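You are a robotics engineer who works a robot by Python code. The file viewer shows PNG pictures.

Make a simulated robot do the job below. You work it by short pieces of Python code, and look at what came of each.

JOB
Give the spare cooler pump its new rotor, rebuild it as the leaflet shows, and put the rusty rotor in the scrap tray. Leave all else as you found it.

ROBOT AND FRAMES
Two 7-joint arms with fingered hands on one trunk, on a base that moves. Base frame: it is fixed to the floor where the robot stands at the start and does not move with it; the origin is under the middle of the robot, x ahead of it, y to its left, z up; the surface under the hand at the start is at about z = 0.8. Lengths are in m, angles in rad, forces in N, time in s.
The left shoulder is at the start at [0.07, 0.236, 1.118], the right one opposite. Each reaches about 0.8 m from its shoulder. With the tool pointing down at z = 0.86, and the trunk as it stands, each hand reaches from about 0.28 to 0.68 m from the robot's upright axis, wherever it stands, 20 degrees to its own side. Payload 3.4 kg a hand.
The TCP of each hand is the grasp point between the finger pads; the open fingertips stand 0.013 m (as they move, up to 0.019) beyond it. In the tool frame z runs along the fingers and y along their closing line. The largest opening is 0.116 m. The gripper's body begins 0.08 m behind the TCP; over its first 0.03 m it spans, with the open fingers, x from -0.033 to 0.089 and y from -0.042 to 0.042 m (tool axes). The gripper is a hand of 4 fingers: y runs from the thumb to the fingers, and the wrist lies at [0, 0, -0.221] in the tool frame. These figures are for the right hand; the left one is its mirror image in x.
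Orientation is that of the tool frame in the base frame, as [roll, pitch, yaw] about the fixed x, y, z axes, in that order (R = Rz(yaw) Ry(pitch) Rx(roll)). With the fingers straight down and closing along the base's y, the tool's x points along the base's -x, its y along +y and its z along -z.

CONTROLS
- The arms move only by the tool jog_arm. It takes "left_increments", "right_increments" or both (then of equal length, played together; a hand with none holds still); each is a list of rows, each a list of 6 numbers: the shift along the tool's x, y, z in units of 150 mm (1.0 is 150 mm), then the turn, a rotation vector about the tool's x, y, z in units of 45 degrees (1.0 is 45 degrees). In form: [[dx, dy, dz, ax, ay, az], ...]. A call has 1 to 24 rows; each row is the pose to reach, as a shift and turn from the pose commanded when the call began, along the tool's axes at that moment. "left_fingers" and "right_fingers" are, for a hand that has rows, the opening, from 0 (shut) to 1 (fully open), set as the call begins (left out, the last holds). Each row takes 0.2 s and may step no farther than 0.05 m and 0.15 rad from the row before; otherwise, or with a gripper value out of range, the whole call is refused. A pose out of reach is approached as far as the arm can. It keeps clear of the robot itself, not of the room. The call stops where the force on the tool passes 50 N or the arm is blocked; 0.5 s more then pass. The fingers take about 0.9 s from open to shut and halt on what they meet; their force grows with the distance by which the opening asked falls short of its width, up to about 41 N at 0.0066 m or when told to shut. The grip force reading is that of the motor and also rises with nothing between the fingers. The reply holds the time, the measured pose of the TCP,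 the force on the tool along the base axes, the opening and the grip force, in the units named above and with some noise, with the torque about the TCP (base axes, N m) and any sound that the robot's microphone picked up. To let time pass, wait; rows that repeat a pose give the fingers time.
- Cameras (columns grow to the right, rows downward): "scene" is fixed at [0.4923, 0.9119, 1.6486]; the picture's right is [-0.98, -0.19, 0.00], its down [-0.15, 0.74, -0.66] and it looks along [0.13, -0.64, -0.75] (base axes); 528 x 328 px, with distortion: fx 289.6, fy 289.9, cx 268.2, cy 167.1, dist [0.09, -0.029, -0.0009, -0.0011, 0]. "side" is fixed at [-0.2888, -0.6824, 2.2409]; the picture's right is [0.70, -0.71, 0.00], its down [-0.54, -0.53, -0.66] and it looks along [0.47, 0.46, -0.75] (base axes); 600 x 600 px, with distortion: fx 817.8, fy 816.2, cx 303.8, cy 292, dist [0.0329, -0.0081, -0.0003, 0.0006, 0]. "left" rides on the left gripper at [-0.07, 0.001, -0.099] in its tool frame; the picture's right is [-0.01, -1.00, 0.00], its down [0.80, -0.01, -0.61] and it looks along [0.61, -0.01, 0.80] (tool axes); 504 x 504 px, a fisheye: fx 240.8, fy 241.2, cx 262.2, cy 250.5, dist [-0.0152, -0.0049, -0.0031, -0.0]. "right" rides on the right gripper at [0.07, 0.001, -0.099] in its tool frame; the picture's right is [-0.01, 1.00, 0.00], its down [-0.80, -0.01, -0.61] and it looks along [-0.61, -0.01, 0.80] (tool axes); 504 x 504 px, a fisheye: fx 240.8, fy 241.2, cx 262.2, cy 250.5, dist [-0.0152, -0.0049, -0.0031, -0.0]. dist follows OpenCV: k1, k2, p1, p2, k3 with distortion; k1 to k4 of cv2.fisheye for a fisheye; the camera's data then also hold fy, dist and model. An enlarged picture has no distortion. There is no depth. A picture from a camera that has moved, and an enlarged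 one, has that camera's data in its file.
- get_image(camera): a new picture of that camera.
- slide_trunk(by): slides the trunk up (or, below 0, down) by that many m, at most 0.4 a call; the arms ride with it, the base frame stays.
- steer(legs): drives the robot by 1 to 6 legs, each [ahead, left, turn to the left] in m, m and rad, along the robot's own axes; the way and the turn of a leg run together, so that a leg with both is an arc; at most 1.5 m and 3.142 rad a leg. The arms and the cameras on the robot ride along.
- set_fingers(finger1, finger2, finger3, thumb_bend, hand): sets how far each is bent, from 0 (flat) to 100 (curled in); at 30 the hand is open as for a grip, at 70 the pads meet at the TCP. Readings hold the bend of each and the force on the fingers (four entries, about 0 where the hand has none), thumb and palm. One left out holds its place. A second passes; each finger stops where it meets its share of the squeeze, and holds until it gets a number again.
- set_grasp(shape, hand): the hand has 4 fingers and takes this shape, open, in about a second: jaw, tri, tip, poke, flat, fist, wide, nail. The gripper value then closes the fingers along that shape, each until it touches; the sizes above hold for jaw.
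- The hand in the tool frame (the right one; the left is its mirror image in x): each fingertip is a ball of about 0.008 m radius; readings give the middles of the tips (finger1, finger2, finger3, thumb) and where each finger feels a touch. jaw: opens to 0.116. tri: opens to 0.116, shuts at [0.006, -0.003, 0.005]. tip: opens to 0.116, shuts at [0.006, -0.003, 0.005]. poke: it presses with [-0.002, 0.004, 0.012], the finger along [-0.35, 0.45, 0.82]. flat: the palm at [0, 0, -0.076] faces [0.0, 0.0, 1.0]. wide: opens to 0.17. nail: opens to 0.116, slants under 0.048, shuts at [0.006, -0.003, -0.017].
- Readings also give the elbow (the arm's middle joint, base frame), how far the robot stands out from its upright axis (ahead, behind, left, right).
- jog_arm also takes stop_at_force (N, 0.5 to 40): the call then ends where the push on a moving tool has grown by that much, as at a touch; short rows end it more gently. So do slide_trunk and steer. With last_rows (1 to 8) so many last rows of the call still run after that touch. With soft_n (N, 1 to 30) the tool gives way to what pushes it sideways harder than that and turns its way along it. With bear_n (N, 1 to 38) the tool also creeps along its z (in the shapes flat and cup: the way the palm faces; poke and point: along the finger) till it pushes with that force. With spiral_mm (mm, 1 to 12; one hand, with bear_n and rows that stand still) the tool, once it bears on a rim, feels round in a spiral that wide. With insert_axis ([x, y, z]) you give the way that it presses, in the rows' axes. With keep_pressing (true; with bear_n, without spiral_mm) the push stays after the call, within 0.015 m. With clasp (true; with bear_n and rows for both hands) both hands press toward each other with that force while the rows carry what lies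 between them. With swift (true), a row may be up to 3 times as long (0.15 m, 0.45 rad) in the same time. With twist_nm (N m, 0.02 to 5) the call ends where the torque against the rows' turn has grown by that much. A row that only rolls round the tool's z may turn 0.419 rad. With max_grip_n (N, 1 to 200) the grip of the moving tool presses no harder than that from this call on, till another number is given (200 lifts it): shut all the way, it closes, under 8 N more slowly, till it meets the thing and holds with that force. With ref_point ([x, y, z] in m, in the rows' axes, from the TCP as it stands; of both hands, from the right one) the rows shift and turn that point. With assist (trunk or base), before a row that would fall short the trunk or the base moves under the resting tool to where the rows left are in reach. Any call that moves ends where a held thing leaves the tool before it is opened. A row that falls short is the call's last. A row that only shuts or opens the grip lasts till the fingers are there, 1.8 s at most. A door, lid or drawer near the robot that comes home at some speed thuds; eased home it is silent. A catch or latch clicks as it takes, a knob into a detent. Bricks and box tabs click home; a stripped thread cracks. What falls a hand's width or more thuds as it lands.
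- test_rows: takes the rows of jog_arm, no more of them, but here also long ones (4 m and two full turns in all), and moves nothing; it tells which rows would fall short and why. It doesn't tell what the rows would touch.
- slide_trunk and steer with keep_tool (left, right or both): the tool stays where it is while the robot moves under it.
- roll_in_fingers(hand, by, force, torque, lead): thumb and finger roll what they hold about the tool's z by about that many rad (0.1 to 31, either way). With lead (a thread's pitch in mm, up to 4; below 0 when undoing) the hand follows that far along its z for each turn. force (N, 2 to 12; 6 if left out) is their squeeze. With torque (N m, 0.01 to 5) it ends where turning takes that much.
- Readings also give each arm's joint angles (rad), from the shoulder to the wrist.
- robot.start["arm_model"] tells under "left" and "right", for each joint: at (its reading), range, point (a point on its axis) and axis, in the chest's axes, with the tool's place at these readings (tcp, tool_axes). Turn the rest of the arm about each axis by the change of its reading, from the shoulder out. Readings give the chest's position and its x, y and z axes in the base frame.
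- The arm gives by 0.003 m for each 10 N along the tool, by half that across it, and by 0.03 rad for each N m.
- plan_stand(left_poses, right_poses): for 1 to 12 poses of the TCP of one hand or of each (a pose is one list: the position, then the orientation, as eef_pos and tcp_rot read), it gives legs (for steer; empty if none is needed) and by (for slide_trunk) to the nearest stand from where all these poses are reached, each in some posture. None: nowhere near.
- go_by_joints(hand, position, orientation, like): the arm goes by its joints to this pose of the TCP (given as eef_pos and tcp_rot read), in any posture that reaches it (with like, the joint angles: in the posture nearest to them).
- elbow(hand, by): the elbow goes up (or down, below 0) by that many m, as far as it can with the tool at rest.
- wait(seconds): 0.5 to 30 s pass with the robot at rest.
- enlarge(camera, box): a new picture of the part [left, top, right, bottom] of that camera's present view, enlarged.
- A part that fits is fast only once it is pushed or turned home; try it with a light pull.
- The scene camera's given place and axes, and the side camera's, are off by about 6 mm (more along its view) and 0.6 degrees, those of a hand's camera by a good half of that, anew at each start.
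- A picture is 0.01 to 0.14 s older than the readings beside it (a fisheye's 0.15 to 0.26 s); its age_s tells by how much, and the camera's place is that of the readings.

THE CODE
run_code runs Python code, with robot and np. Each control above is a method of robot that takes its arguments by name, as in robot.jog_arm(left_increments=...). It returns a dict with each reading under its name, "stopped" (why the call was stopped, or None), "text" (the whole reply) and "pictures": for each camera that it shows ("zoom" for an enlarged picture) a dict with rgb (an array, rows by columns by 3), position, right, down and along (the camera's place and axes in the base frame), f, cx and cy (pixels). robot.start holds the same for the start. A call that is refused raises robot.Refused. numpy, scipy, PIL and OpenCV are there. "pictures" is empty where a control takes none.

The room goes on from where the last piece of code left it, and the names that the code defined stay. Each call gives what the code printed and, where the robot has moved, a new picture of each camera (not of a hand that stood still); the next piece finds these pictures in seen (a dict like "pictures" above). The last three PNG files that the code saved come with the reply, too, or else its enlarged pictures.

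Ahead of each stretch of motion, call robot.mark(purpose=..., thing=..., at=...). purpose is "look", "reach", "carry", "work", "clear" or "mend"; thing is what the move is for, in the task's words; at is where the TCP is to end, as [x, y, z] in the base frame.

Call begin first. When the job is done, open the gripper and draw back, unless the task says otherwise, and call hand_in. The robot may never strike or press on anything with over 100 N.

Request:
begin()

```text
The code runs in /workdir/runs/start0.
time: 0.0
left_eef_pos: [0.2416, 0.5482, 1.0026]
left_tcp_rot: [-3.141, -0.001, -3.141]
left_ft_force: [0.3, 0.5, -0.3]
left_torque: [-0.01, 0.0, -0.01]
left_finger_gap: 0.1159
left_gripper_force: 0.2
left_shape: jaw
left_bend: [30.0, 30.0, 30.0, 30.0]
left_finger forces: [0.0, 0.1, 0.0, 0.0, 0.1, 0.0]
left_fingertips: [[-0.0188, 0.0655, 0.0049], [0.0189, 0.0652, 0.0051], [0.019, -0.0663, 0.0044], [-0.0183, -0.0658, 0.005]]
left_joint angles: [1.047, 2.243, -0.981, 1.96, 1.923, -1.597, 1.388]
left_elbow: [-0.0519, 0.4646, 1.2102]
right_eef_pos: [0.4112, -0.0061, 1.0784]
right_tcp_rot: [-3.141, -0.001, -3.139]
right_ft_force: [0.1, -0.4, 0.6]
right_torque: [0.0, -0.01, 0.02]
right_finger_gap: 0.1158
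right_gripper_force: 0.1
right_shape: jaw
right_bend: [30.0, 30.0, 30.0, 30.0]
right_finger forces: [0.0, 0.0, 0.0, 0.0, 0.0, 0.0]
right_fingertips: [[0.019, 0.066, 0.0058], [-0.0181, 0.0662, 0.0044], [-0.0195, -0.0661, 0.0042], [0.0191, -0.0658, 0.0052]]
right_joint angles: [1.712, 0.234, -1.157, 1.581, 1.726, -2.011, -0.161]
right_elbow: [0.3405, -0.2735, 1.167]
trunk travel left (down, up): [-0.625, 0.315]
robot x, y, heading: [0.0033, -0.0007, 0.002]
stands out: [0.452, 0.263, 0.625, 0.34]
chest position: [0.0017, 0.0015, 1.1174]
chest axes: [[1.0, 0.0, -0.0017], [0.0, 1.0, -0.0016], [0.0017, 0.0016, 1.0]]
at 0 s; pictures: scene, right, left, side
```

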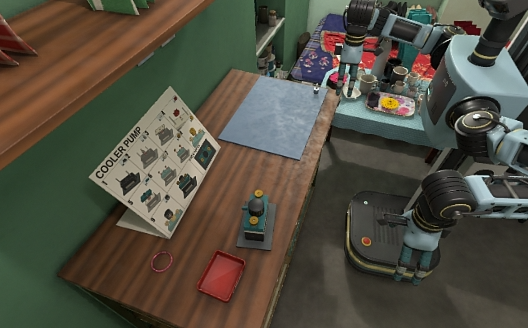

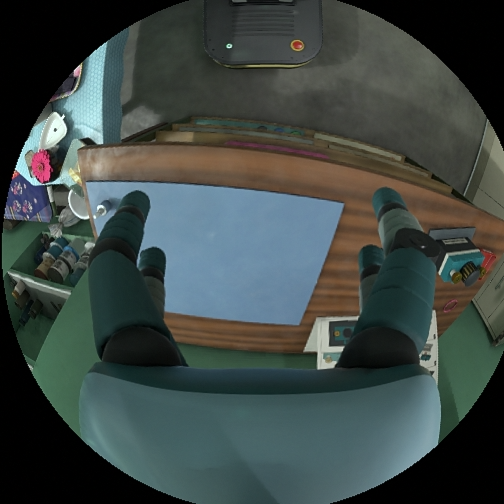

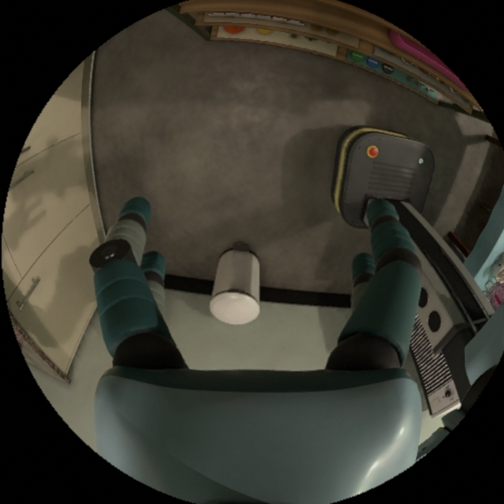

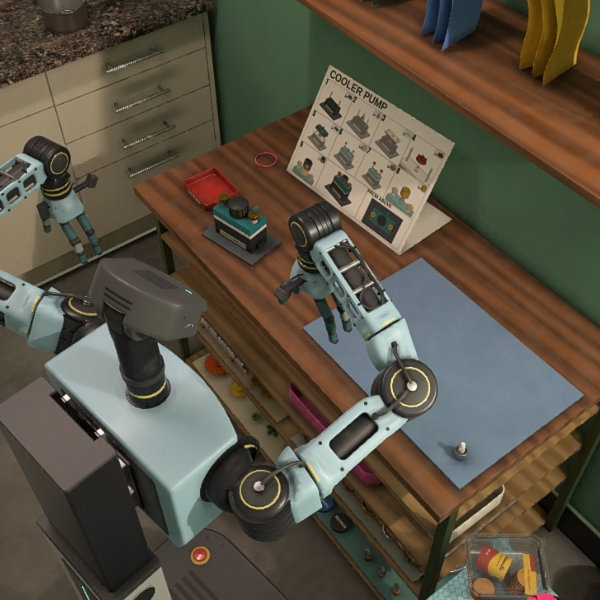

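```python
from PIL import Image
import os
print(os.getcwd())
def sv(p,name):
    Image.fromarray(p['rgb']).save(name)
r=robot.enlarge(camera='side',box=[280,60,460,260]); z=r['pictures']['zoom']; print(z['rgb'].shape, {k:v for k,v in z.items() if k!='rgb'}); sv(z,'a1.png')
r=robot.enlarge(camera='scene',box=[85,80,230,240]); z=r['pictures']['zoom']; sv(z,'a2.png')
r=robot.enlarge(camera='side',box=[190,170,290,270]); z=r['pictures']['zoom']; sv(z,'a3.png')
print(robot.start.keys())
```

```text
/workdir/runs/start0
(600, 600, 3) {'position': array([-0.2888, -0.6824,  2.2409]), 'right': array([ 0.6991, -0.715 ,  0.    ]), 'down': array([-0.5389, -0.527 , -0.6571]), 'along': array([ 0.4698,  0.4594, -0.7538]), 'f': 2456.6, 'cx': 101.4, 'cy': 696.1, 'age_s': 0.114}
dict_keys(['stopped', 'text', 'time', 'left_eef_pos', 'left_tcp_rot', 'left_ft_force', 'left_torque', 'left_finger_gap', 'left_gripper_force', 'left_shape', 'left_bend', 'left_finger forces', 'left_fingertips', 'left_joint angles', 'left_elbow', 'right_eef_pos', 'right_tcp_rot', 'right_ft_force', 'right_torque', 'right_finger_gap', 'right_gripper_force', 'right_shape', 'right_bend', 'right_finger forces', 'right_fingertips', 'right_joint angles', 'right_elbow', 'trunk travel left (down, up)', 'robot x, y, heading', 'stands out', 'chest position', 'chest axes', 'pictures', 'arm_model'])
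at 0 s; pictures: a1.png, a2.png, a3.png
```

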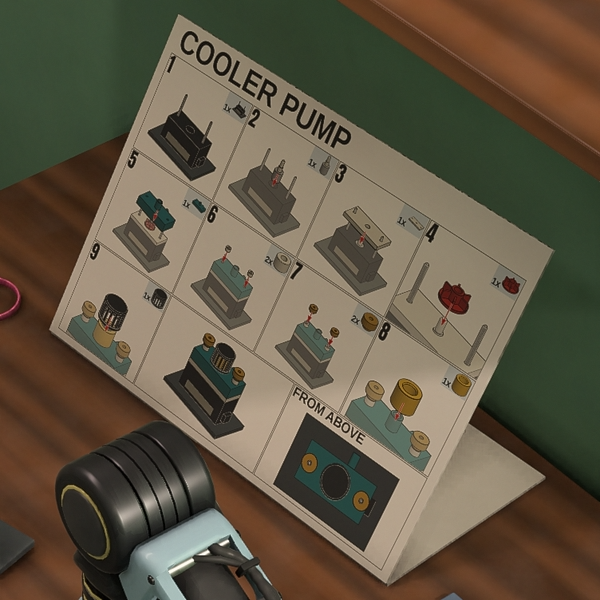

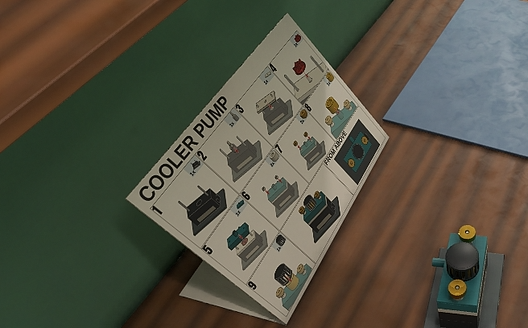

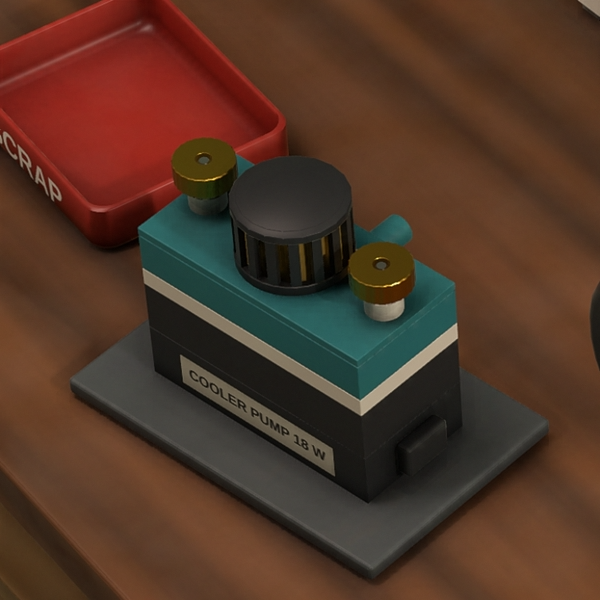

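```python
def zm(cam,box,name=None):
    r=robot.enlarge(camera=cam,box=box); z=r['pictures']['zoom']
    if name: sv(z,name)
    return z
z1=zm('side',[300,70,380,150],'a1.png')
z2=zm('side',[370,110,450,190],'a2.png')
z3=zm('side',[285,125,365,205],'a3.png')
```

```text
at 0 s; pictures: a1.png, a2.png, a3.png
```

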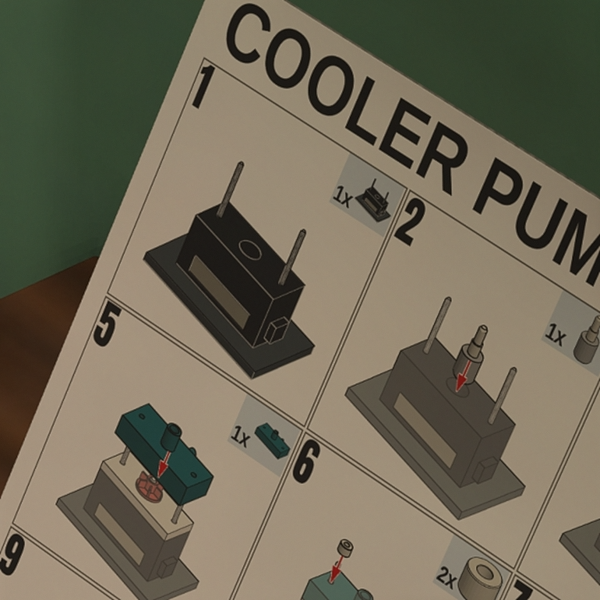

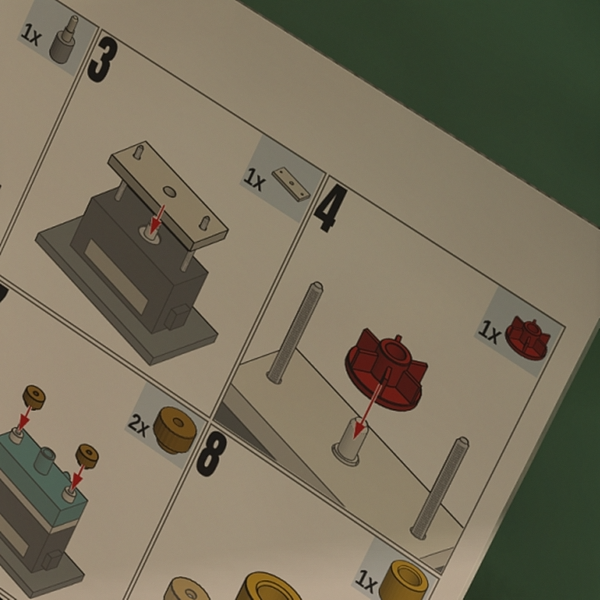

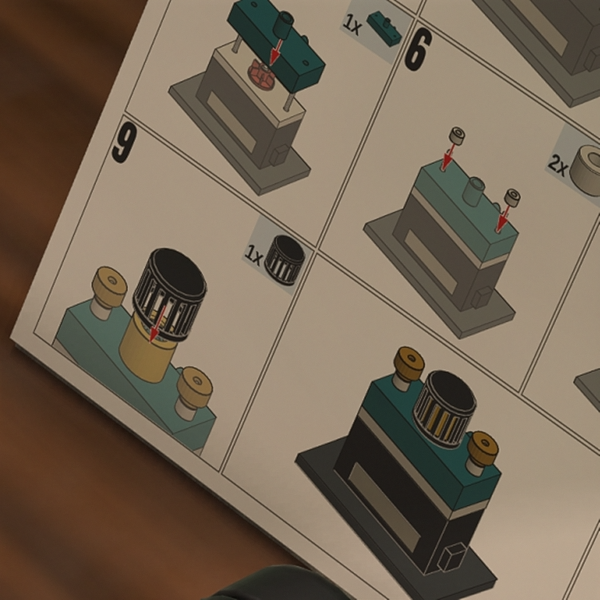

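```python
z4=zm('side',[345,160,435,250],'a1.png')
z5=zm('side',[435,425,485,475],'a2.png')
z6=zm('scene',[225,178,295,258],'a3.png')
```

```text
at 0 s; pictures: a1.png, a2.png, a3.png
```

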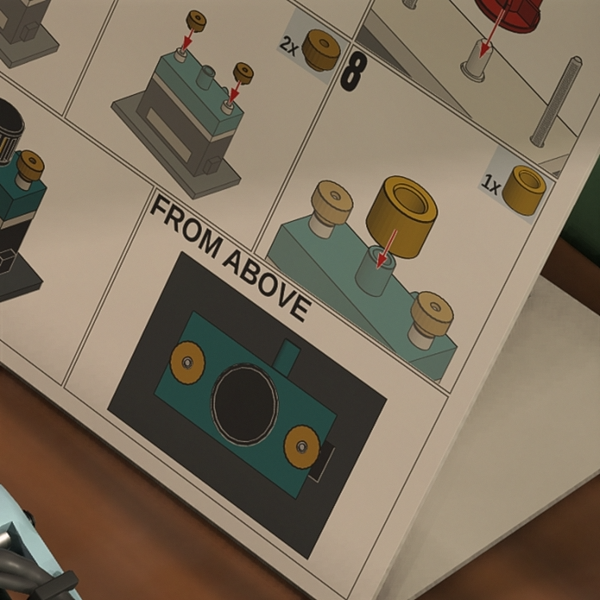

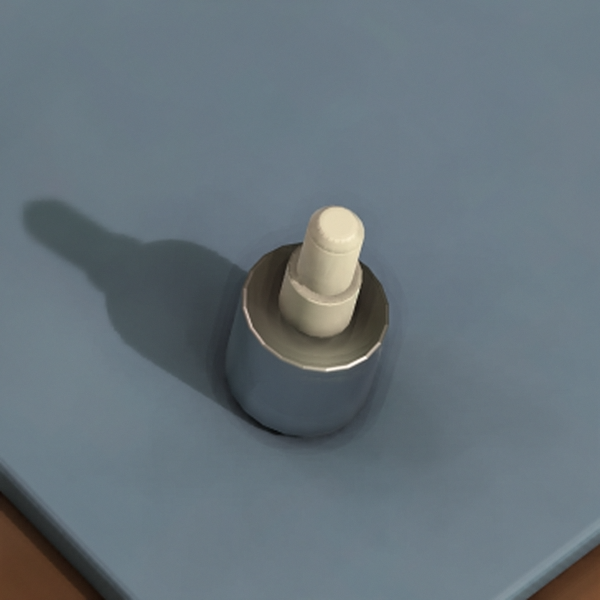

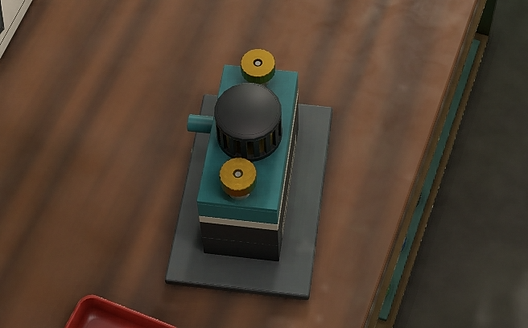

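```python
import cv2, json
from scipy.spatial.transform import Rotation as Rot
for k,p in robot.start['pictures'].items():
    print(k,{a:b for a,b in p.items() if a!='rgb'})
print(robot.start['arm_model'])
def ray(p,u,v):
    m=p.get('model'); 
    fx=p['f']; fy=p.get('fy',fx)
    K=np.array([[fx,0,p['cx']],[0,fy,p['cy']],[0,0,1.]])
    pt=np.array([[[u,v]]],float)
    if p.get('dist') is not None and len(p['dist'])==4:
        x,y=cv2.fisheye.undistortPoints(pt,K,np.array(p['dist'],float))[0,0]
    elif p.get('dist') is not None:
        x,y=cv2.undistortPoints(pt,K,np.array(p['dist'],float))[0,0]
    else:
        x,y=(u-p['cx'])/fx,(v-p['cy'])/fy
    d=x*np.array(p['right'])+y*np.array(p['down'])+np.array(p['along'])
    return np.array(p['position'],float),d/np.linalg.norm(d)
def onz(p,u,v,z):
    o,d=ray(p,u,v); return o+d*(z-o[2])/d[2]
def tri(*rays):
    A=np.zeros((3,3));b=np.zeros(3)
    for o,d in rays:
        M=np.eye(3)-np.outer(d,d);A+=M;b+=M@o
    X=np.linalg.solve(A,b)
    return X,[float(np.linalg.norm(np.cross(X-o,d))) for o,d in rays]
def proj(p,X):
    X=np.atleast_2d(np.array(X,float))-np.array(p['position'])
    c=np.stack([X@np.array(p['right']),X@np.array(p['down']),X@np.array(p['along'])],1)
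    fx=p['f']; fy=p.get('fy',fx)
    K=np.array([[fx,0,p['cx']],[0,fy,p['cy']],[0,0,1.]])
    if p.get('dist') is not None and len(p['dist'])==4:
        return cv2.fisheye.projectPoints(c[None],np.zeros(3),np.zeros(3),K,np.array(p['dist'],float))[0][0]
    D=np.array(p['dist'],float) if p.get('dist') is not None else np.zeros(5)
    return cv2.projectPoints(c,np.zeros(3),np.zeros(3),K,D)[0][:,0]
np.set_printoptions(precision=4,suppress=True)
zs=zm('side',[190,170,290,270]); zc=z6
pts={'nutR':((381,265),(258,62)),'nutL':((204,160),(238,174)),'cap':((291,194),(248,108)),
 'plate FR':((371,570),(331,107)),'plate FL':((70,383),(309,295)),'plate BR':((549,425),(203,95)),
 'cover FL':((138,226),(278,209)),'cover FR':((359,361),(298,71)),'cover BR':((457,283),(224,65))}
for k,(a,b) in pts.items():
    print(k,tri(ray(zs,*a),ray(zc,*b)))
S=robot.start['pictures']
print('rotor',onz(z5,305,395,0.8),onz(S['scene'],316,92,0.8))
for a,b in [((303,327),(299,160)),((422,257),(218,138)),((583,396),(261,76)),((460,488),(328,88))]:
    print('mat',tri(ray(S['side'],*a),ray(S['scene'],*b)))
print('tray',tri(ray(S['side'],211,187),ray(S['scene'],221,275)))
print('ring',tri(ray(S['side'],265,159),ray(S['scene'],161,261)))
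```

```text
scene {'position': array([0.4923, 0.9119, 1.6486]), 'right': array([-0.9809, -0.1945,  0.    ]), 'down': array([-0.1468,  0.7402, -0.6562]), 'along': array([ 0.1276, -0.6437, -0.7546]), 'f': 289.6, 'cx': 268.2, 'cy': 167.1, 'fy': 289.9, 'dist': array([ 0.09  , -0.029 , -0.0009, -0.0011,  0.    ]), 'model': 'radial', 'age_s': 0.096}
right {'position': array([ 0.3421, -0.006 ,  1.1786]), 'right': array([ 0.0096,  1.    , -0.0022]), 'down': array([ 0.7952, -0.0063,  0.6063]), 'along': array([ 0.6062, -0.0076, -0.7953]), 'f': 240.8, 'cx': 262.2, 'cy': 250.5, 'fy': 241.2, 'dist': array([-0.0152, -0.0049, -0.0031, -0.    ]), 'model': 'fisheye', 'age_s': 0.177}
left {'position': array([0.3124, 0.5499, 1.101 ]), 'right': array([ 8.5e-03, -1.0e+00, -4.0e-04]), 'down': array([-0.7947, -0.007 ,  0.6069]), 'along': array([-0.6068, -0.0049, -0.7948]), 'f': 240.8, 'cx': 262.2, 'cy': 250.5, 'fy': 241.2, 'dist': array([-0.0152, -0.0049, -0.0031, -0.    ]), 'model': 'fisheye', 'age_s': 0.213}
side {'position': array([-0.2888, -0.6824,  2.2409]), 'right': array([ 0.6991, -0.715 ,  0.    ]), 'down': array([-0.5389, -0.527 , -0.6571]), 'along': array([ 0.4698,  0.4594, -0.7538]), 'f': 817.8, 'cx': 303.8, 'cy': 292.0, 'fy': 816.2, 'dist': array([ 0.0329, -0.0081, -0.0003,  0.0006,  0.    ]), 'model': 'radial', 'age_s': 0.114}
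{'left': {'at': [1.04772, 2.2424, -0.9814, 1.95931, 1.92405, -1.59698, 1.38736], 'range': [[-1.15192, 2.96706], [-0.40143, 2.56563], [-2.56563, 2.56563], [0.03491, 2.51327], [-2.86234, 2.86234], [-2.00713, 2.00713], [-3.00197, 3.00197]], 'point': [[0.0681, 0.1674, 0.0005], [0.0681, 0.2343, 0.0006], [0.0239, 0.2985, 0.0261], [-0.0553, 0.463, 0.0903], [0.0349, 0.5071, 0.103], [0.2378, 0.5447, 0.109], [0.2379, 0.5449, 0.054]], 'axis': [[0.0, -1.0, -0.0016], [0.4981, -0.0014, 0.8671], [0.5396, -0.7823, -0.3112], [-0.0368, 0.3474, -0.937], [-0.9828, -0.1822, -0.029], [0.1823, -0.9832, -0.0024], [-0.0023, -0.0029, 1.0]], 'slides': [False, False, False, False, False, False, False], 'tcp': [0.2383, 0.5454, -0.1124], 'tool_axes': [[-1.0, 0.0001, -0.0023], [0.0001, 1.0, 0.0029], [0.0023, 0.0029, -1.0]]}, 'right': {'at': [1.71147, 0.23353, -1.15733, 1.5804, 1.72561, -2.01044, -0.16057], 'range': [[-1.15192, 2.96706], [-0.40143, 2.56563], [-2.56563, 2.56563], [0.03491, 2.51327], [-2.86234, 2.86234], [-2.00713, 2.00713], [-3.00197, 3.00197]], 'point': [[0.0681, -0.171, -0.0001], [0.0681, -0.2379, -0.0002], [0.1472, -0.2569, 0.0111], [0.3359, -0.2757, 0.0497], [0.3775, -0.1955, 0.0954], [0.4071, -0.0113, 0.1836], [0.4073, -0.0112, 0.1286]], 'axis': [[0.0, -1.0, -0.0016], [0.1418, 0.0016, -0.9899], [0.963, -0.2316, 0.1376], [-0.2219, -0.3923, 0.8927], [0.1435, 0.8924, 0.4278], [0.9871, -0.1599, 0.0023], [0.0027, 0.0021, -1.0]], 'slides': [False, False, False, False, False, False, False], 'tcp': [0.4077, -0.0108, -0.0378], 'tool_axes': [[-1.0, 0.0, -0.0027], [0.0, 1.0, 0.0021], [0.0027, 0.0021, -1.0]]}}
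nutR (array([0.6305, 0.3874, 0.9052]), [0.004150359645117903, 0.004150359645118081])
nutL (array([0.6238, 0.4845, 0.9033]), [0.0043411720524423785, 0.004341172052442563])
cap (array([0.6272, 0.4354, 0.9141]), [0.004260808786261262, 0.004260808786261415])
plate FR (array([0.5792, 0.3466, 0.7993]), [0.004448877865757934, 0.004448877865757928])
plate FL (array([0.5659, 0.5153, 0.7973]), [0.0045079619284904785, 0.004507961928490414])
plate BR (array([0.6884, 0.3547, 0.7972]), [0.0038691280354962347, 0.003869128035496069])
cover FL (array([0.5936, 0.4939, 0.8811]), [0.004922416923337185, 0.004922416923337156])
cover FR (array([0.6027, 0.3729, 0.8816]), [0.0047097097758900105, 0.004709709775889773])
cover BR (array([0.6611, 0.3778, 0.8805]), [0.00464892117672012, 0.004648921176720009])
rotor [ 0.5136 -0.3316  0.8   ] [ 0.499  -0.3416  0.8   ]
mat (array([0.5277, 0.1245, 0.7999]), [0.004976189945404029, 0.004976189945403879])
mat (array([0.8809, 0.0677, 0.8027]), [0.00574036194609735, 0.005740361946096997])
mat (array([ 0.8   , -0.4255,  0.8057]), [0.005359195185250874, 0.005359195185250628])
mat (array([ 0.4484, -0.3723,  0.8124]), [0.005320415356286111, 0.0053204153562861865])
tray (array([0.6922, 0.6218, 0.8058]), [0.004329925018078226, 0.004329925018078008])
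ring (array([0.8813, 0.6118, 0.795 ]), [0.001731633660286181, 0.0017316336602861573])
at 0 s; pictures: 011_zoom.png
```

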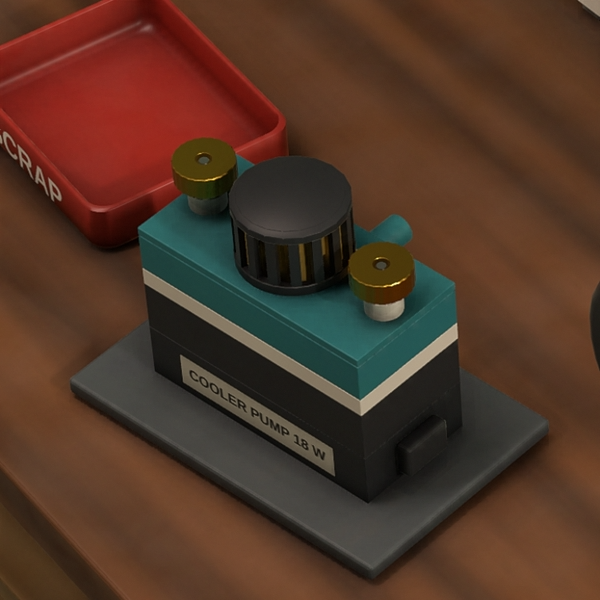

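```python
print('estop',tri(ray(S['scene'],366,241),ray(S['right'],297,45),ray(S['left'],373,152),ray(S['side'],200,555)))
za=zm('scene',[250,140,460,320],'a1.png')
zb=zm('right',[150,0,400,200],'a2.png')
zd=zm('side',[110,150,400,600],'a3.png')
for u,v in [(133,186),(436,518),(300,360),(320,105),(600,352)]:
    print('table edge',onz(S['side'],u,v,0.795))
for u,v in [(297,0),(600,203)]:
    print('shelf',ray(S['side'],u,v))
```

```text
estop (array([0.1348, 0.1154, 0.238 ]), [0.0058427155339683175, 0.003868372470929976, 0.00790716205951786, 0.01155508056313531])
table edge [0.563  0.7812 0.795 ]
table edge [ 0.3817 -0.3751  0.795 ]
table edge [0.4652 0.0666 0.795 ]
table edge [1.165  0.6731 0.795 ]
table edge [ 0.9415 -0.3883  0.795 ]
shelf (array([-0.2888, -0.6824,  2.2409]), array([ 0.6179,  0.6152, -0.4896]))
shelf (array([-0.2888, -0.6824,  2.2409]), array([ 0.7302,  0.2424, -0.6388]))
at 0 s; pictures: a1.png, a2.png, a3.png
```

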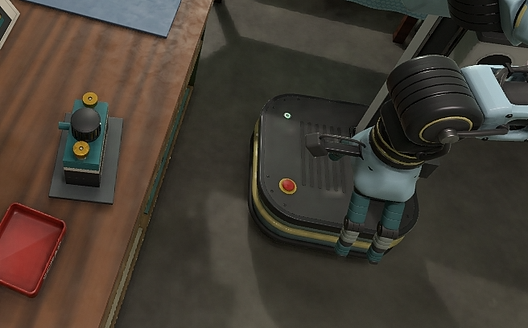

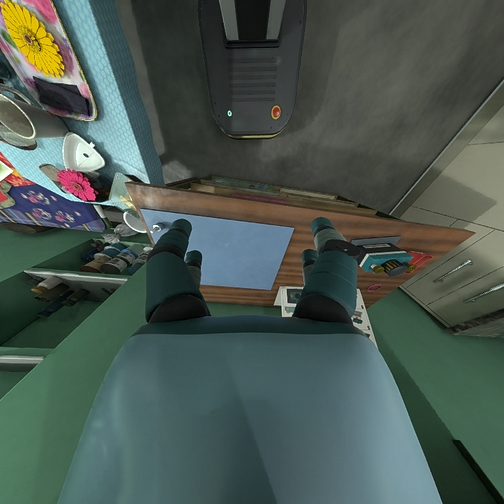

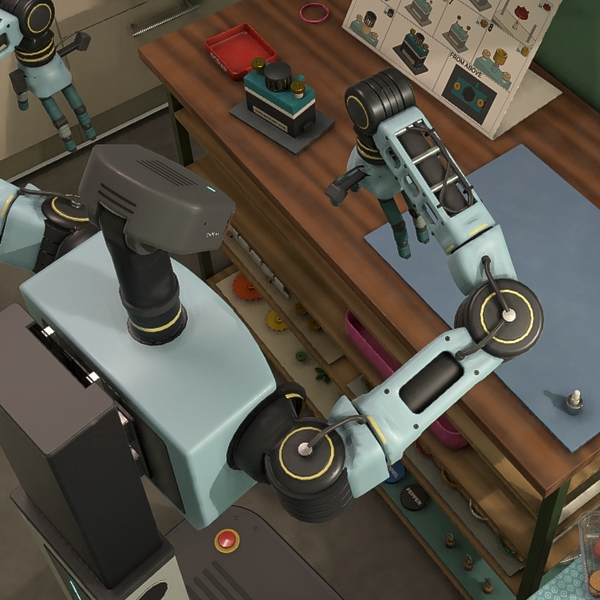

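```python
for u,v in [(252,170),(252,200),(262,222),(300,245),(258,120),(275,97),(370,250)]:
    print('base',onz(za,u,v,0.18),onz(za,u,v,0.12))
for u,v in [(250,139),(222,132),(285,132),(295,115),(210,100)]:
    print('base r',onz(zb,u,v,0.2))
# shelf edge from scene
def line_planes(p,a,b):
    o,d1=ray(p,*a);o,d2=ray(p,*b);n=np.cross(d1,d2);return o,n/np.linalg.norm(n)
o1,n1=line_planes(S['side'],(297,0),(600,203)); 
for uv in [(0,168),(100,98),(213,0)]:
    o,d=ray(S['scene'],*uv); t=(o1-o)@n1/(d@n1); print('shelf',o+t*d)
for a,b in [((287,172),(170,238)),((400,254),(223,146)),((330,66),(88,176)),((455,143),(171,86))]:
    print('leaflet',tri(ray(S['side'],*a),ray(S['scene'],*b)))
AM=robot.start['arm_model']
def fk(hand,q):
    m=AM[hand]; R=np.eye(3); t=np.zeros(3); pts=[]
    for i in range(7):
        a=np.array(m['axis'][i]);a/=np.linalg.norm(a);p=np.array(m['point'][i])
        pts.append(R@p+t)
        Ri=Rot.from_rotvec(a*(q[i]-m['at'][i])).as_matrix()
        t=t+R@(p-Ri@p); R=R@Ri
    return R@np.array(m['tcp'])+t, R@np.array(m['tool_axes']).T, np.array(pts)
from scipy.optimize import least_squares
def Rz(a): return Rot.from_euler('z',a).as_matrix()
def Rdown(psi):  # tool x at azimuth psi, z down
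    x=np.array([np.cos(psi),np.sin(psi),0]);z=np.array([0,0,-1.]);return np.stack([x,np.cross(z,x),z],1)
def ik(hand,stand,zc,P,R,q0):
    c=np.array([stand[0],stand[1],zc]);H=Rz(stand[2])
    Pl=H.T@(np.array(P)-c);Rl=H.T@R
    rg=np.array(AM[hand]['range'])
    def f(q):
        p,r,_=fk(hand,q)
        return np.r_[(p-Pl)*100,Rot.from_matrix(r@Rl.T).as_rotvec()*30,0.05*(q-q0)]
    s=least_squares(f,np.clip(q0,rg[:,0]+1e-3,rg[:,1]-1e-3),bounds=(rg[:,0],rg[:,1]))
    p,r,pts=fk(hand,s.x)
    return s.x,np.linalg.norm(p-Pl),H@pts[3]+c
qL=np.array(AM['left']['at']);qR=np.array(AM['right']['at'])
for stand in [(0.25,0.28,-0.155),(0.24,0.25,-0.155)]:
  print(stand)
  for P in [(0.627,0.435,0.9),(0.69,0.62,0.83),(0.58,0.06,0.81),(0.68,0.06,0.81),(0.72,0.2,0.81),(0.55,0.2,0.81)]:
    print('L',P,*ik('left',stand,1.117,P,Rdown(np.pi/2),np.array([1.2,1.0,-1,1.5,1.5,-1.5,0])))
  for P in [(0.627,0.435,0.9),(0.506,-0.336,0.84)]:
    print('R',P,*ik('right',stand,1.117,P,Rdown(np.pi),qR))
```

```text
base [0.2185 0.046  0.18  ] [0.2074 0.0106 0.12  ]
base [0.2164 0.1444 0.18  ] [0.2051 0.1131 0.12  ]
base [0.1872 0.2064 0.18  ] [0.1747 0.1775 0.12  ]
base [0.084  0.2528 0.18  ] [0.0673 0.2259 0.12  ]
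base [ 0.2034 -0.1409  0.18  ] [ 0.1916 -0.184   0.12  ]
base [ 0.1487 -0.2457  0.18  ] [ 0.1347 -0.293   0.12  ]
base [-0.1032  0.2297  0.18  ] [-0.1275  0.2019  0.12  ]
base r [ 0.2303 -0.018   0.2   ]
base r [ 0.1987 -0.1825  0.2   ]
base r [0.2024 0.1887 0.2   ]
base r [0.1362 0.2334 0.2   ]
base r [ 0.0788 -0.2263  0.2   ]
shelf [0.8501 0.7416 1.3745]
shelf [0.8784 0.5304 1.3223]
shelf [0.791  0.1314 1.3528]
leaflet (array([0.8891, 0.5347, 0.79  ]), [0.0018048038094297398, 0.0018048038094298812])
leaflet (array([0.8471, 0.1107, 0.8053]), [0.007626922659368139, 0.0076269226593679755])
leaflet (array([1.041 , 0.5251, 1.0539]), [0.0004262000624699717, 0.00042620006247019417])
leaflet (array([1.0021, 0.1045, 1.06  ]), [0.004519367469441437, 0.004519367469441916])
(0.25, 0.28, -0.155)
L (0.627, 0.435, 0.9) [ 1.1303  1.1381 -1.096   2.3317  1.4899 -1.7443  1.2984] 1.7780057049327437e-06 [0.5189 0.7156 1.0714]
L (0.69, 0.62, 0.83) [ 0.9917  1.5488 -1.1976  1.9904  1.477  -1.3889  0.6026] 1.2991453200182665e-06 [0.4283 0.7654 1.109 ]
L (0.58, 0.06, 0.81) [ 1.1029 -0.2828 -1.391   1.24    1.0424 -1.697   1.6017] 1.5445541478071612e-06 [0.5646 0.3635 1.0076]
L (0.68, 0.06, 0.81) [ 1.2373 -0.3673 -1.3605  0.7811  1.1209 -1.5729  1.2693] 2.8656729428136504e-06 [0.5652 0.3422 1.0433]
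L (0.72, 0.2, 0.81) [ 1.1492  0.1763 -1.2924  1.3789  1.1258 -1.6717  1.2759] 1.1313132775758717e-06 [0.6071 0.4826 1.0132]
L (0.55, 0.2, 0.81) [ 0.9285  0.2055 -1.3343  1.961   1.0035 -1.8598  1.7486] 1.9775415794753946e-06 [0.5784 0.4949 0.9597]
R (0.627, 0.435, 0.9) [ 1.5827 -0.4014 -1.5706  1.1379  1.5821 -1.5515 -0.1864] 0.008831605799443663 [0.5388 0.129  1.1202]
R (0.506, -0.336, 0.84) [ 1.4032  1.7269 -1.5942  1.6343  1.5832 -1.382  -1.8198] 1.9727462345138953e-06 [ 0.2242 -0.2347  1.118 ]
(0.24, 0.25, -0.155)
L (0.627, 0.435, 0.9) [ 1.1167  1.2463 -1.0786  2.3141  1.5088 -1.7082  1.1835] 1.66083065006243e-06 [0.4868 0.7028 1.0817]
L (0.69, 0.62, 0.83) [ 0.9956  1.565  -1.2013  1.9003  1.5024 -1.3784  0.4961] 1.208905522386282e-06 [0.4147 0.7364 1.1114]
L (0.58, 0.06, 0.81) [ 1.0832 -0.165  -1.3732  1.3794  1.0406 -1.7265  1.608 ] 1.4926247030119275e-06 [0.5665 0.3628 0.9987]
L (0.68, 0.06, 0.81) [ 1.2129 -0.2271 -1.3478  0.9625  1.1143 -1.6081  1.2961] 1.845081142032535e-06 [0.5728 0.3454 1.0328]
L (0.72, 0.2, 0.81) [ 1.1389  0.2696 -1.2764  1.4409  1.1366 -1.6735  1.2414] 1.0980496507567246e-06 [0.5973 0.4784 1.0124]
L (0.55, 0.2, 0.81) [ 0.9212  0.3188 -1.3117  2.0415  1.0217 -1.8518  1.7156] 2.0086246291900115e-06 [0.5685 0.4962 0.9617]
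R (0.627, 0.435, 0.9) [ 1.5807 -0.4014 -1.5706  1.1343  1.5753 -1.5014 -0.1899] 0.02931999077729812 [0.5288 0.099  1.1197]
R (0.506, -0.336, 0.84) [ 1.3975  1.7236 -1.5868  1.7344  1.5647 -1.3833 -1.7145] 2.0114581923252074e-06 [ 0.2151 -0.2649  1.1181]
at 0 s; pictures: none, as the robot has not moved
```

```python
def margin(hand,q):
    rg=np.array(AM[hand]['range']);return np.minimum(q-rg[:,0],rg[:,1]-q)
qL0=np.array([1.2,0.8,-1.2,1.8,1.3,-1.6,1.2]); qR0=np.array([1.4,0.0,-1.3,1.2,1.4,-1.5,0])
for stand in [(0.21,0.33,0.0),(0.21,0.36,-0.08),(0.205,0.30,0.05),(0.22,0.38,-0.155),(0.21,0.33,0.08)]:
  print(stand, 0.988*stand[0]-0.155*stand[1])
  for P in [(0.627,0.435,0.9),(0.69,0.62,0.83),(0.56,0.14,0.80),(0.65,0.17,0.80),(0.74,0.28,0.80)]:
    q,e,el=ik('left',stand,1.117,P,Rdown(np.pi/2),qL0);print('  L',P,q.round(2),round(e,4),el.round(2))
  for P in [(0.627,0.435,0.9),(0.627,0.435,0.98),(0.506,-0.336,0.84)]:
    q,e,el=ik('right',stand,1.117,P,Rdown(np.pi),qR0);print('  R',P,q.round(2),round(e,4),el.round(2))
```

```text
(0.21, 0.33, 0.0) 0.15633
  L (0.627, 0.435, 0.9) [ 1.28  0.65 -1.24  1.95  1.41 -1.79  1.25] 0.0 [0.51 0.71 1.06]
  L (0.69, 0.62, 0.83) [ 1.14  1.02 -1.23  1.72  1.35 -1.57  0.66] 0.0 [0.43 0.78 1.06]
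  L (0.56, 0.14, 0.8) [ 1.16 -0.37 -1.49  1.13  1.13 -1.61  1.47] 0.0 [0.5  0.44 1.02]
  L (0.65, 0.17, 0.8) [ 1.23 -0.36 -1.43  0.84  1.16 -1.55  1.18] 0.0 [0.51 0.44 1.04]
  L (0.74, 0.28, 0.8) [ 1.27 -0.11 -1.38  0.83  1.2  -1.53  0.92] 0.0 [0.54 0.51 1.04]
  R (0.627, 0.435, 0.9) [ 1.45 -0.08 -1.43  1.33  1.42 -1.69 -0.17] 0.0 [0.55 0.14 1.09]
  R (0.627, 0.435, 0.98) [ 1.58 -0.11 -1.31  1.29  1.51 -1.82 -0.18] 0.0 [0.55 0.15 1.13]
  R (0.506, -0.336, 0.84) [ 1.33  1.78 -1.57  1.34  1.67 -1.36 -2.02] 0.0 [ 0.25 -0.18  1.12]
(0.21, 0.36, -0.08) 0.15168
  L (0.627, 0.435, 0.9) [ 1.27  0.67 -1.23  1.99  1.41 -1.8   1.34] 0.0 [0.53 0.72 1.06]
  L (0.69, 0.62, 0.83) [ 1.11  1.11 -1.23  1.82  1.36 -1.55  0.76] 0.0 [0.45 0.81 1.06]
  L (0.56, 0.14, 0.8) [ 1.17 -0.39 -1.47  1.05  1.13 -1.6   1.49] 0.0 [0.51 0.44 1.03]
  L (0.65, 0.17, 0.8) [ 1.24 -0.37 -1.41  0.78  1.16 -1.54  1.21] 0.0 [0.52 0.44 1.04]
  L (0.74, 0.28, 0.8) [ 1.27 -0.08 -1.37  0.86  1.2  -1.54  0.99] 0.0 [0.55 0.52 1.04]
  R (0.627, 0.435, 0.9) [ 1.45 -0.09 -1.43  1.35  1.42 -1.69 -0.23] 0.0 [0.53 0.15 1.09]
  R (0.627, 0.435, 0.98) [ 1.58 -0.12 -1.31  1.31  1.51 -1.82 -0.23] 0.0 [0.53 0.16 1.13]
  R (0.506, -0.336, 0.84) [ 1.26  1.57 -1.45  1.12  1.65 -1.4  -2.11] 0.0 [ 0.26 -0.16  1.11]
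(0.205, 0.3, 0.05) 0.15604
  L (0.627, 0.435, 0.9) [ 1.28  0.66 -1.24  1.92  1.4  -1.79  1.15] 0.0 [0.48 0.69 1.06]
  L (0.69, 0.62, 0.83) [ 1.16  0.97 -1.23  1.61  1.35 -1.58  0.55] 0.0 [0.42 0.76 1.06]
  L (0.56, 0.14, 0.8) [ 1.16 -0.31 -1.49  1.22  1.13 -1.62  1.45] 0.0 [0.5  0.44 1.02]
  L (0.65, 0.17, 0.8) [ 1.23 -0.32 -1.43  0.91  1.16 -1.56  1.16] 0.0 [0.5  0.44 1.04]
  L (0.74, 0.28, 0.8) [ 1.27 -0.11 -1.38  0.82  1.2  -1.53  0.86] 0.0 [0.52 0.49 1.04]
  R (0.627, 0.435, 0.9) [ 1.45 -0.13 -1.42  1.24  1.41 -1.69 -0.17] 0.0 [0.55 0.14 1.09]
  R (0.627, 0.435, 0.98) [ 1.59 -0.16 -1.31  1.19  1.49 -1.82 -0.18] 0.0 [0.55 0.15 1.13]
  R (0.506, -0.336, 0.84) [ 1.36  1.9  -1.61  1.5   1.65 -1.34 -1.93] 0.0 [ 0.24 -0.21  1.13]
(0.22, 0.38, -0.155) 0.15846
  L (0.627, 0.435, 0.9) [ 1.25  0.72 -1.22  2.07  1.42 -1.8   1.44] 0.0 [0.56 0.73 1.06]
  L (0.69, 0.62, 0.83) [ 1.09  1.23 -1.23  1.95  1.38 -1.52  0.85] 0.0 [0.47 0.83 1.07]
  L (0.56, 0.14, 0.8) [ 1.17 -0.37 -1.46  1.06  1.12 -1.6   1.55] 0.0 [0.53 0.44 1.02]
  L (0.65, 0.17, 0.8) [ 1.23 -0.31 -1.41  0.85  1.16 -1.55  1.3 ] 0.0 [0.54 0.45 1.04]
  L (0.74, 0.28, 0.8) [ 1.25  0.02 -1.37  0.99  1.2  -1.55  1.1 ] 0.0 [0.58 0.54 1.04]
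  R (0.627, 0.435, 0.9) [ 1.45 -0.11 -1.44  1.38  1.43 -1.69 -0.25] 0.0 [0.52 0.15 1.09]
  R (0.627, 0.435, 0.98) [ 1.58 -0.14 -1.31  1.33  1.52 -1.82 -0.26] 0.0 [0.52 0.16 1.13]
  R (0.506, -0.336, 0.84) [ 1.22  1.42 -1.34  0.96  1.59 -1.45 -2.19] 0.0 [ 0.28 -0.14  1.1 ]
(0.21, 0.33, 0.08) 0.15633
  L (0.627, 0.435, 0.9) [ 1.3   0.52 -1.26  1.86  1.39 -1.79  1.2 ] 0.0 [0.49 0.7  1.06]
  L (0.69, 0.62, 0.83) [ 1.18  0.88 -1.25  1.63  1.33 -1.59  0.63] 0.0 [0.43 0.78 1.05]
  L (0.56, 0.14, 0.8) [ 1.22 -0.4  -1.57  1.13  1.22 -1.53  1.46] 0.0107 [0.5  0.45 1.04]
  L (0.65, 0.17, 0.8) [ 1.31 -0.4  -1.57  0.85  1.32 -1.46  1.18] 0.0119 [0.5  0.45 1.05]
  L (0.74, 0.28, 0.8) [ 1.29 -0.31 -1.38  0.58  1.19 -1.5   0.8 ] 0.0 [0.51 0.48 1.05]
  R (0.627, 0.435, 0.9) [ 1.44  0.04 -1.42  1.44  1.42 -1.7  -0.1 ] 0.0 [0.57 0.14 1.09]
  R (0.627, 0.435, 0.98) [ 1.57  0.01 -1.3   1.4   1.52 -1.83 -0.11] 0.0 [0.57 0.15 1.12]
  R (0.506, -0.336, 0.84) [ 1.39  1.91 -1.64  1.36  1.68 -1.35 -2.05] 0.0 [ 0.26 -0.17  1.13]
at 0 s; pictures: none, as the robot has not moved
```

```python
print('cabinet',onz(S['side'],20,285,0.0),onz(S['side'],110,240,0.0),onz(S['side'],0,80,0.9),onz(S['side'],210,5,0.9))
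r=robot.get_image(camera='right'); print(r.keys()); print(r['text'])
L=[]
for i in range(6):
    r=robot.get_image(camera='left'); L.append(np.r_[r['pictures']['left']['position'],r['pictures']['left']['along']])
print(np.array(L))
c1=zm('side',[30,195,120,285],'a1.png')
c2=zm('scene',[385,230,465,290],'a2.png')
c3=zm('side',[295,275,375,355],'a3.png')
```

```text
cabinet [0.4077 1.4477 0.    ] [0.777  1.4013 0.    ] [0.5161 1.2905 0.9   ] [1.1923 1.1751 0.9   ]
dict_keys(['stopped', 'text', 'taken', 'pictures'])
taken
[[ 0.3124  0.5499  1.101  -0.6068 -0.0049 -0.7948]
 [ 0.3124  0.5499  1.101  -0.6068 -0.0049 -0.7948]
 [ 0.3124  0.5499  1.101  -0.6068 -0.0049 -0.7948]
 [ 0.3124  0.5499  1.101  -0.6068 -0.0049 -0.7948]
 [ 0.3124  0.5499  1.101  -0.6068 -0.0049 -0.7948]
 [ 0.3124  0.5499  1.101  -0.6068 -0.0049 -0.7948]]
at 0 s; pictures: a1.png, a2.png, a3.png
```

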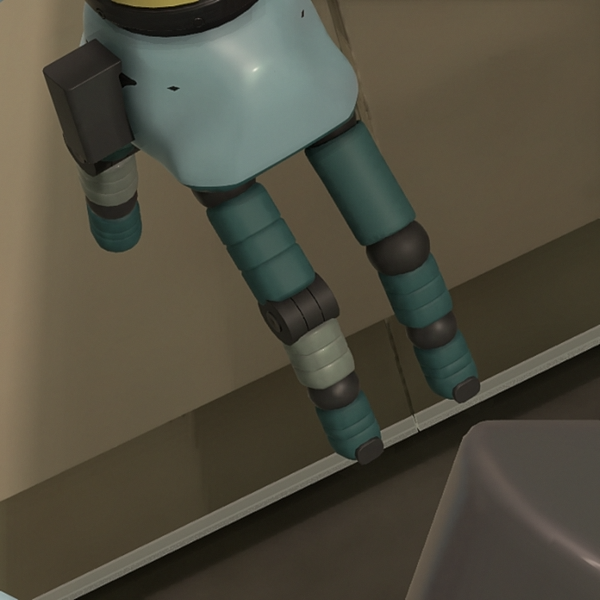

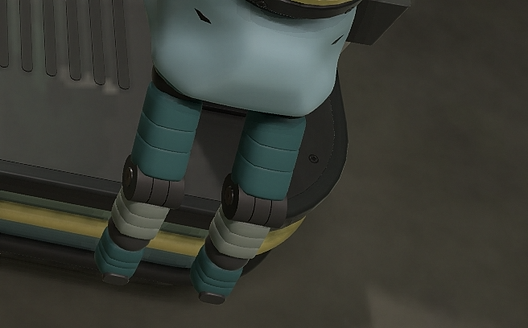

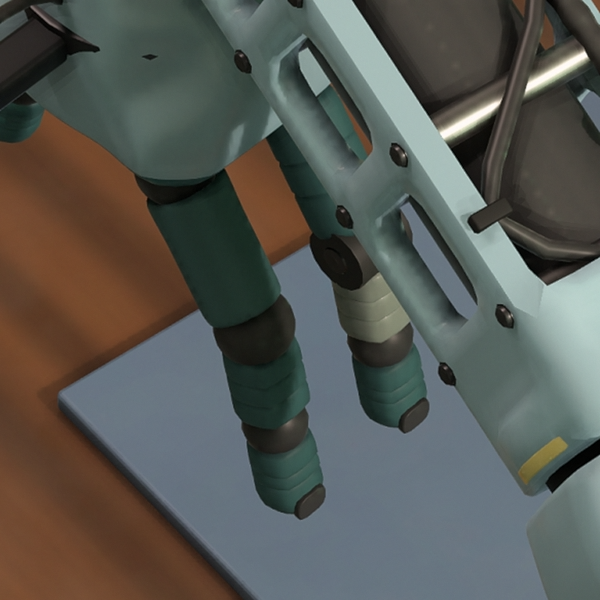

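```python
def brief(r,h='left'):
    print('t',r.get('time'),'stop',r['stopped'],'|',h,'pos',r[h+'_eef_pos'],'rot',r[h+'_tcp_rot'],'F',r[h+'_ft_force'],'T',r[h+'_torque'],'gap',r[h+'_finger_gap'],'grip',r[h+'_gripper_force'],'ff',r[h+'_finger forces'])
robot.mark(purpose='reach',thing='cooler pump',at=[0.43,0.81,1.0])
r=robot.steer(legs=[[0.19,0.262,0.0]])
print(r['text']); last=r
```

```text
time: 2.6
left_eef_pos: [0.4327, 0.8133, 1.0033]
left_tcp_rot: [-3.138, -0.003, -3.141]
left_ft_force: [-0.1, 0.0, -0.5]
left_torque: [0.03, 0.0, 0.0]
left_finger_gap: 0.1159
left_gripper_force: 0.1
left_shape: jaw
left_bend: [30.0, 30.0, 30.0, 30.0]
left_finger forces: [0.0, 0.0, 0.1, 0.0, 0.1, 0.0]
left_fingertips: [[-0.0188, 0.0655, 0.0049], [0.0189, 0.0652, 0.0051], [0.019, -0.0663, 0.0044], [-0.0183, -0.0658, 0.005]]
left_joint angles: [1.045, 2.239, -0.981, 1.957, 1.925, -1.599, 1.388]
left_elbow: [0.1371, 0.7291, 1.2085]
right_eef_pos: [0.6033, 0.2587, 1.0787]
right_tcp_rot: [-3.139, -0.003, -3.137]
right_ft_force: [0.0, -0.3, 0.2]
right_torque: [0.0, 0.01, 0.01]
right_finger_gap: 0.1158
right_gripper_force: 0.0
right_shape: jaw
right_bend: [30.0, 30.0, 30.0, 30.0]
right_finger forces: [0.0, 0.1, 0.1, 0.0, 0.1, 0.1]
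right_fingertips: [[0.019, 0.066, 0.0058], [-0.0181, 0.0662, 0.0044], [-0.0195, -0.0661, 0.0042], [0.0191, -0.0658, 0.0052]]
right_joint angles: [1.712, 0.23, -1.157, 1.578, 1.726, -2.012, -0.161]
right_elbow: [0.5308, -0.0078, 1.1672]
trunk travel left (down, up): [-0.625, 0.315]
robot x, y, heading: [0.192, 0.2682, -0.001]
stands out: [0.453, 0.263, 0.626, 0.338]
chest position: [0.1929, 0.2672, 1.1182]
chest axes: [[1.0, 0.0016, -0.0021], [-0.0016, 1.0, -0.0025], [0.0021, 0.0025, 1.0]]
at 3 s; pictures: scene, right, left, side
```

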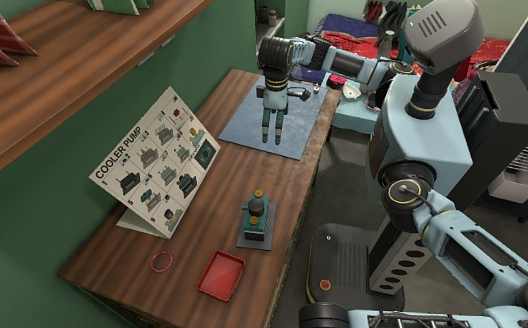

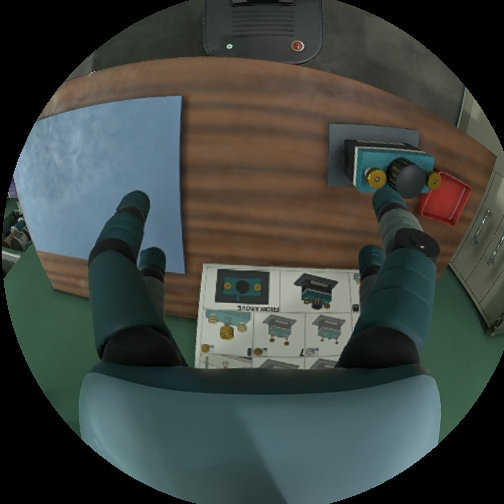

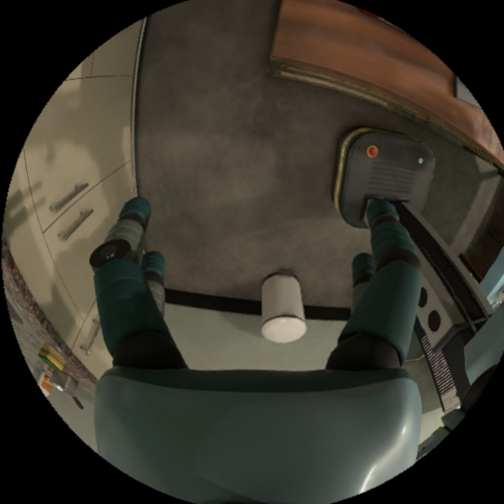

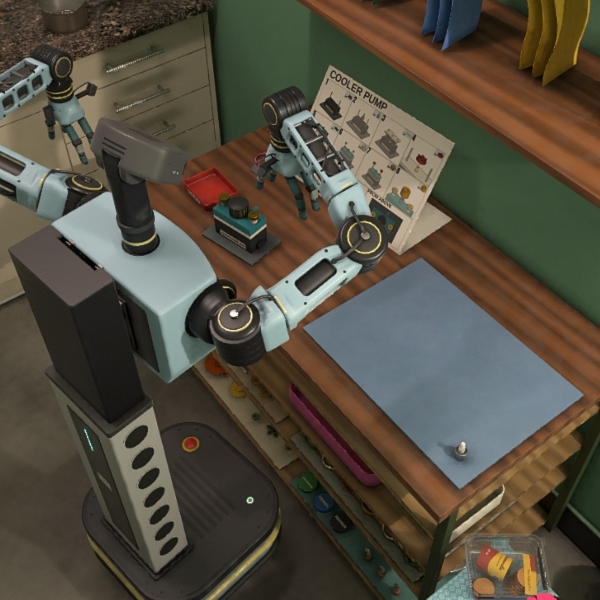

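```python
R1=dict(seen)
ra=zm('right',[335,115,455,235],'a1.png')
rb=zm('right',[195,255,355,375],'a2.png')
rc=zm('side',[345,140,425,220],'a3.png')
print({k:v for k,v in ra.items() if k!='rgb'})
```

```text
{'position': array([0.5323, 0.259 , 1.1784]), 'right': array([ 0.0074,  1.    , -0.0031]), 'down': array([ 0.7967, -0.004 ,  0.6045]), 'along': array([ 0.6044, -0.0069, -0.7967]), 'f': 521.7, 'cx': -163.3, 'cy': 503.2, 'age_s': 0.175}
at 3 s; pictures: a1.png, a2.png, a3.png
```

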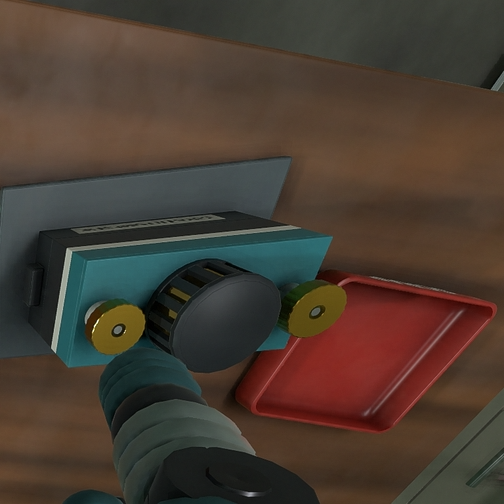

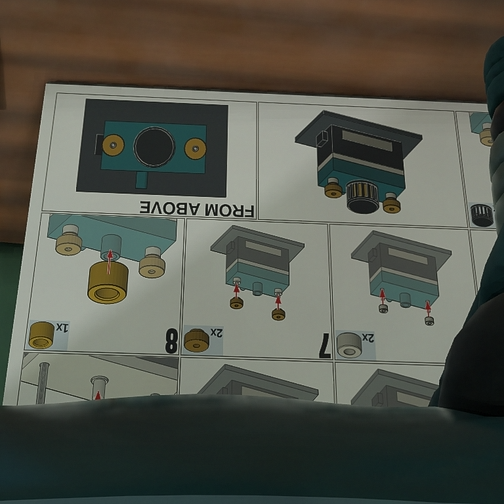

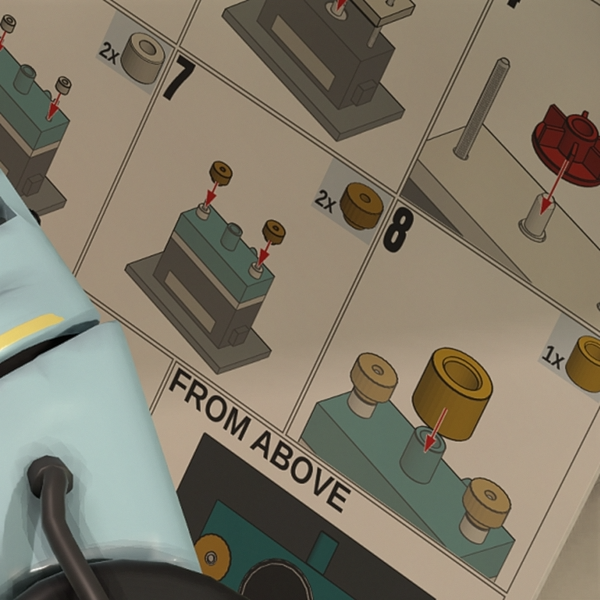

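```python
from scipy.spatial.transform import Slerp
def pose(r,h): return np.array(r[h+'_eef_pos'],float),Rot.from_euler('xyz',r[h+'_tcp_rot']).as_matrix()
def rows_from(P0,R0,poses):
    out=[]
    for P,R in poses:
        d=R0.T@(np.array(P)-P0)/0.15
        a=Rot.from_matrix(R0.T@R).as_rotvec()/(np.pi/4)
        out.append([float(x) for x in np.r_[d,a]])
    return out
def rounded(pts,rad=0.03):
    pts=[np.array(p,float) for p in pts]; out=[pts[0]]
    for i in range(1,len(pts)-1):
        a,b,c=pts[i-1],pts[i],pts[i+1]
        r1=min(rad,np.linalg.norm(a-b)*0.5);r2=min(rad,np.linalg.norm(c-b)*0.5)
        p=b+(a-b)/max(np.linalg.norm(a-b),1e-9)*r1;q=b+(c-b)/max(np.linalg.norm(c-b),1e-9)*r2
        for t in np.linspace(0,1,9): out.append((1-t)**2*p+2*t*(1-t)*b+t*t*q)
    out.append(pts[-1]);return np.array(out)
def path(P0,R0,pts,R1=None,n=None,vmax=0.04,rad=0.03,rot=(0,1)):
    R1=R0 if R1 is None else R1
    C=rounded([P0]+list(pts),rad); s=np.r_[0,np.cumsum(np.linalg.norm(np.diff(C,axis=0),axis=1)+1e-9)]
    ang=np.linalg.norm(Rot.from_matrix(R0.T@R1).as_rotvec())
    if n is None: n=int(max(2,np.ceil(s[-1]/vmax*1.25),np.ceil(ang/0.14*1.25/(rot[1]-rot[0]))))
    n=min(n,24)
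    t=np.linspace(0,1,n+1)[1:]; a=0.2
    u=np.where(t<a,t*t/(2*a),np.where(t>1-a,1-a-(1-t)**2/(2*a),t-a/2))/(1-a)
    sl=Slerp([0,1],Rot.from_matrix([R0,R1]))
    return [(np.array([np.interp(x*s[-1],s,C[:,k]) for k in range(3)]),sl(np.clip((x-rot[0])/(rot[1]-rot[0]),0,1)).as_matrix()) for x in u]
PSI=np.radians(94.3); RL=Rdown(PSI)
P0,R0=pose(last,'left'); Q0,S0=pose(last,'right')
pl=path(P0,R0,[(0.60,0.50,1.0),(0.622,0.437,0.975)],RL,n=19,rad=0.08)
pr=path(Q0,S0,[(0.60,0.0,1.02),(0.505,-0.337,0.93)],Rdown(np.pi),n=19,rad=0.12)
rl=rows_from(P0,R0,pl); rr=rows_from(Q0,S0,pr)
print(robot.test_rows(left_increments=rl,right_increments=rr)['text'])
print(np.linalg.norm(np.diff([p for p,_ in pr],axis=0),axis=1).max())
```

```text
every row is in reach
left fingertips at the last pose, as now bent (base frame): [[0.688, 0.422, 0.97], [0.685, 0.46, 0.97], [0.553, 0.45, 0.97], [0.556, 0.412, 0.97]]
right fingertips at the last pose, as now bent (base frame): [[0.482, -0.272, 0.925], [0.52, -0.273, 0.925], [0.52, -0.405, 0.925], [0.482, -0.404, 0.925]]
0.04115083370656057
at 3 s; pictures: scene, side
```

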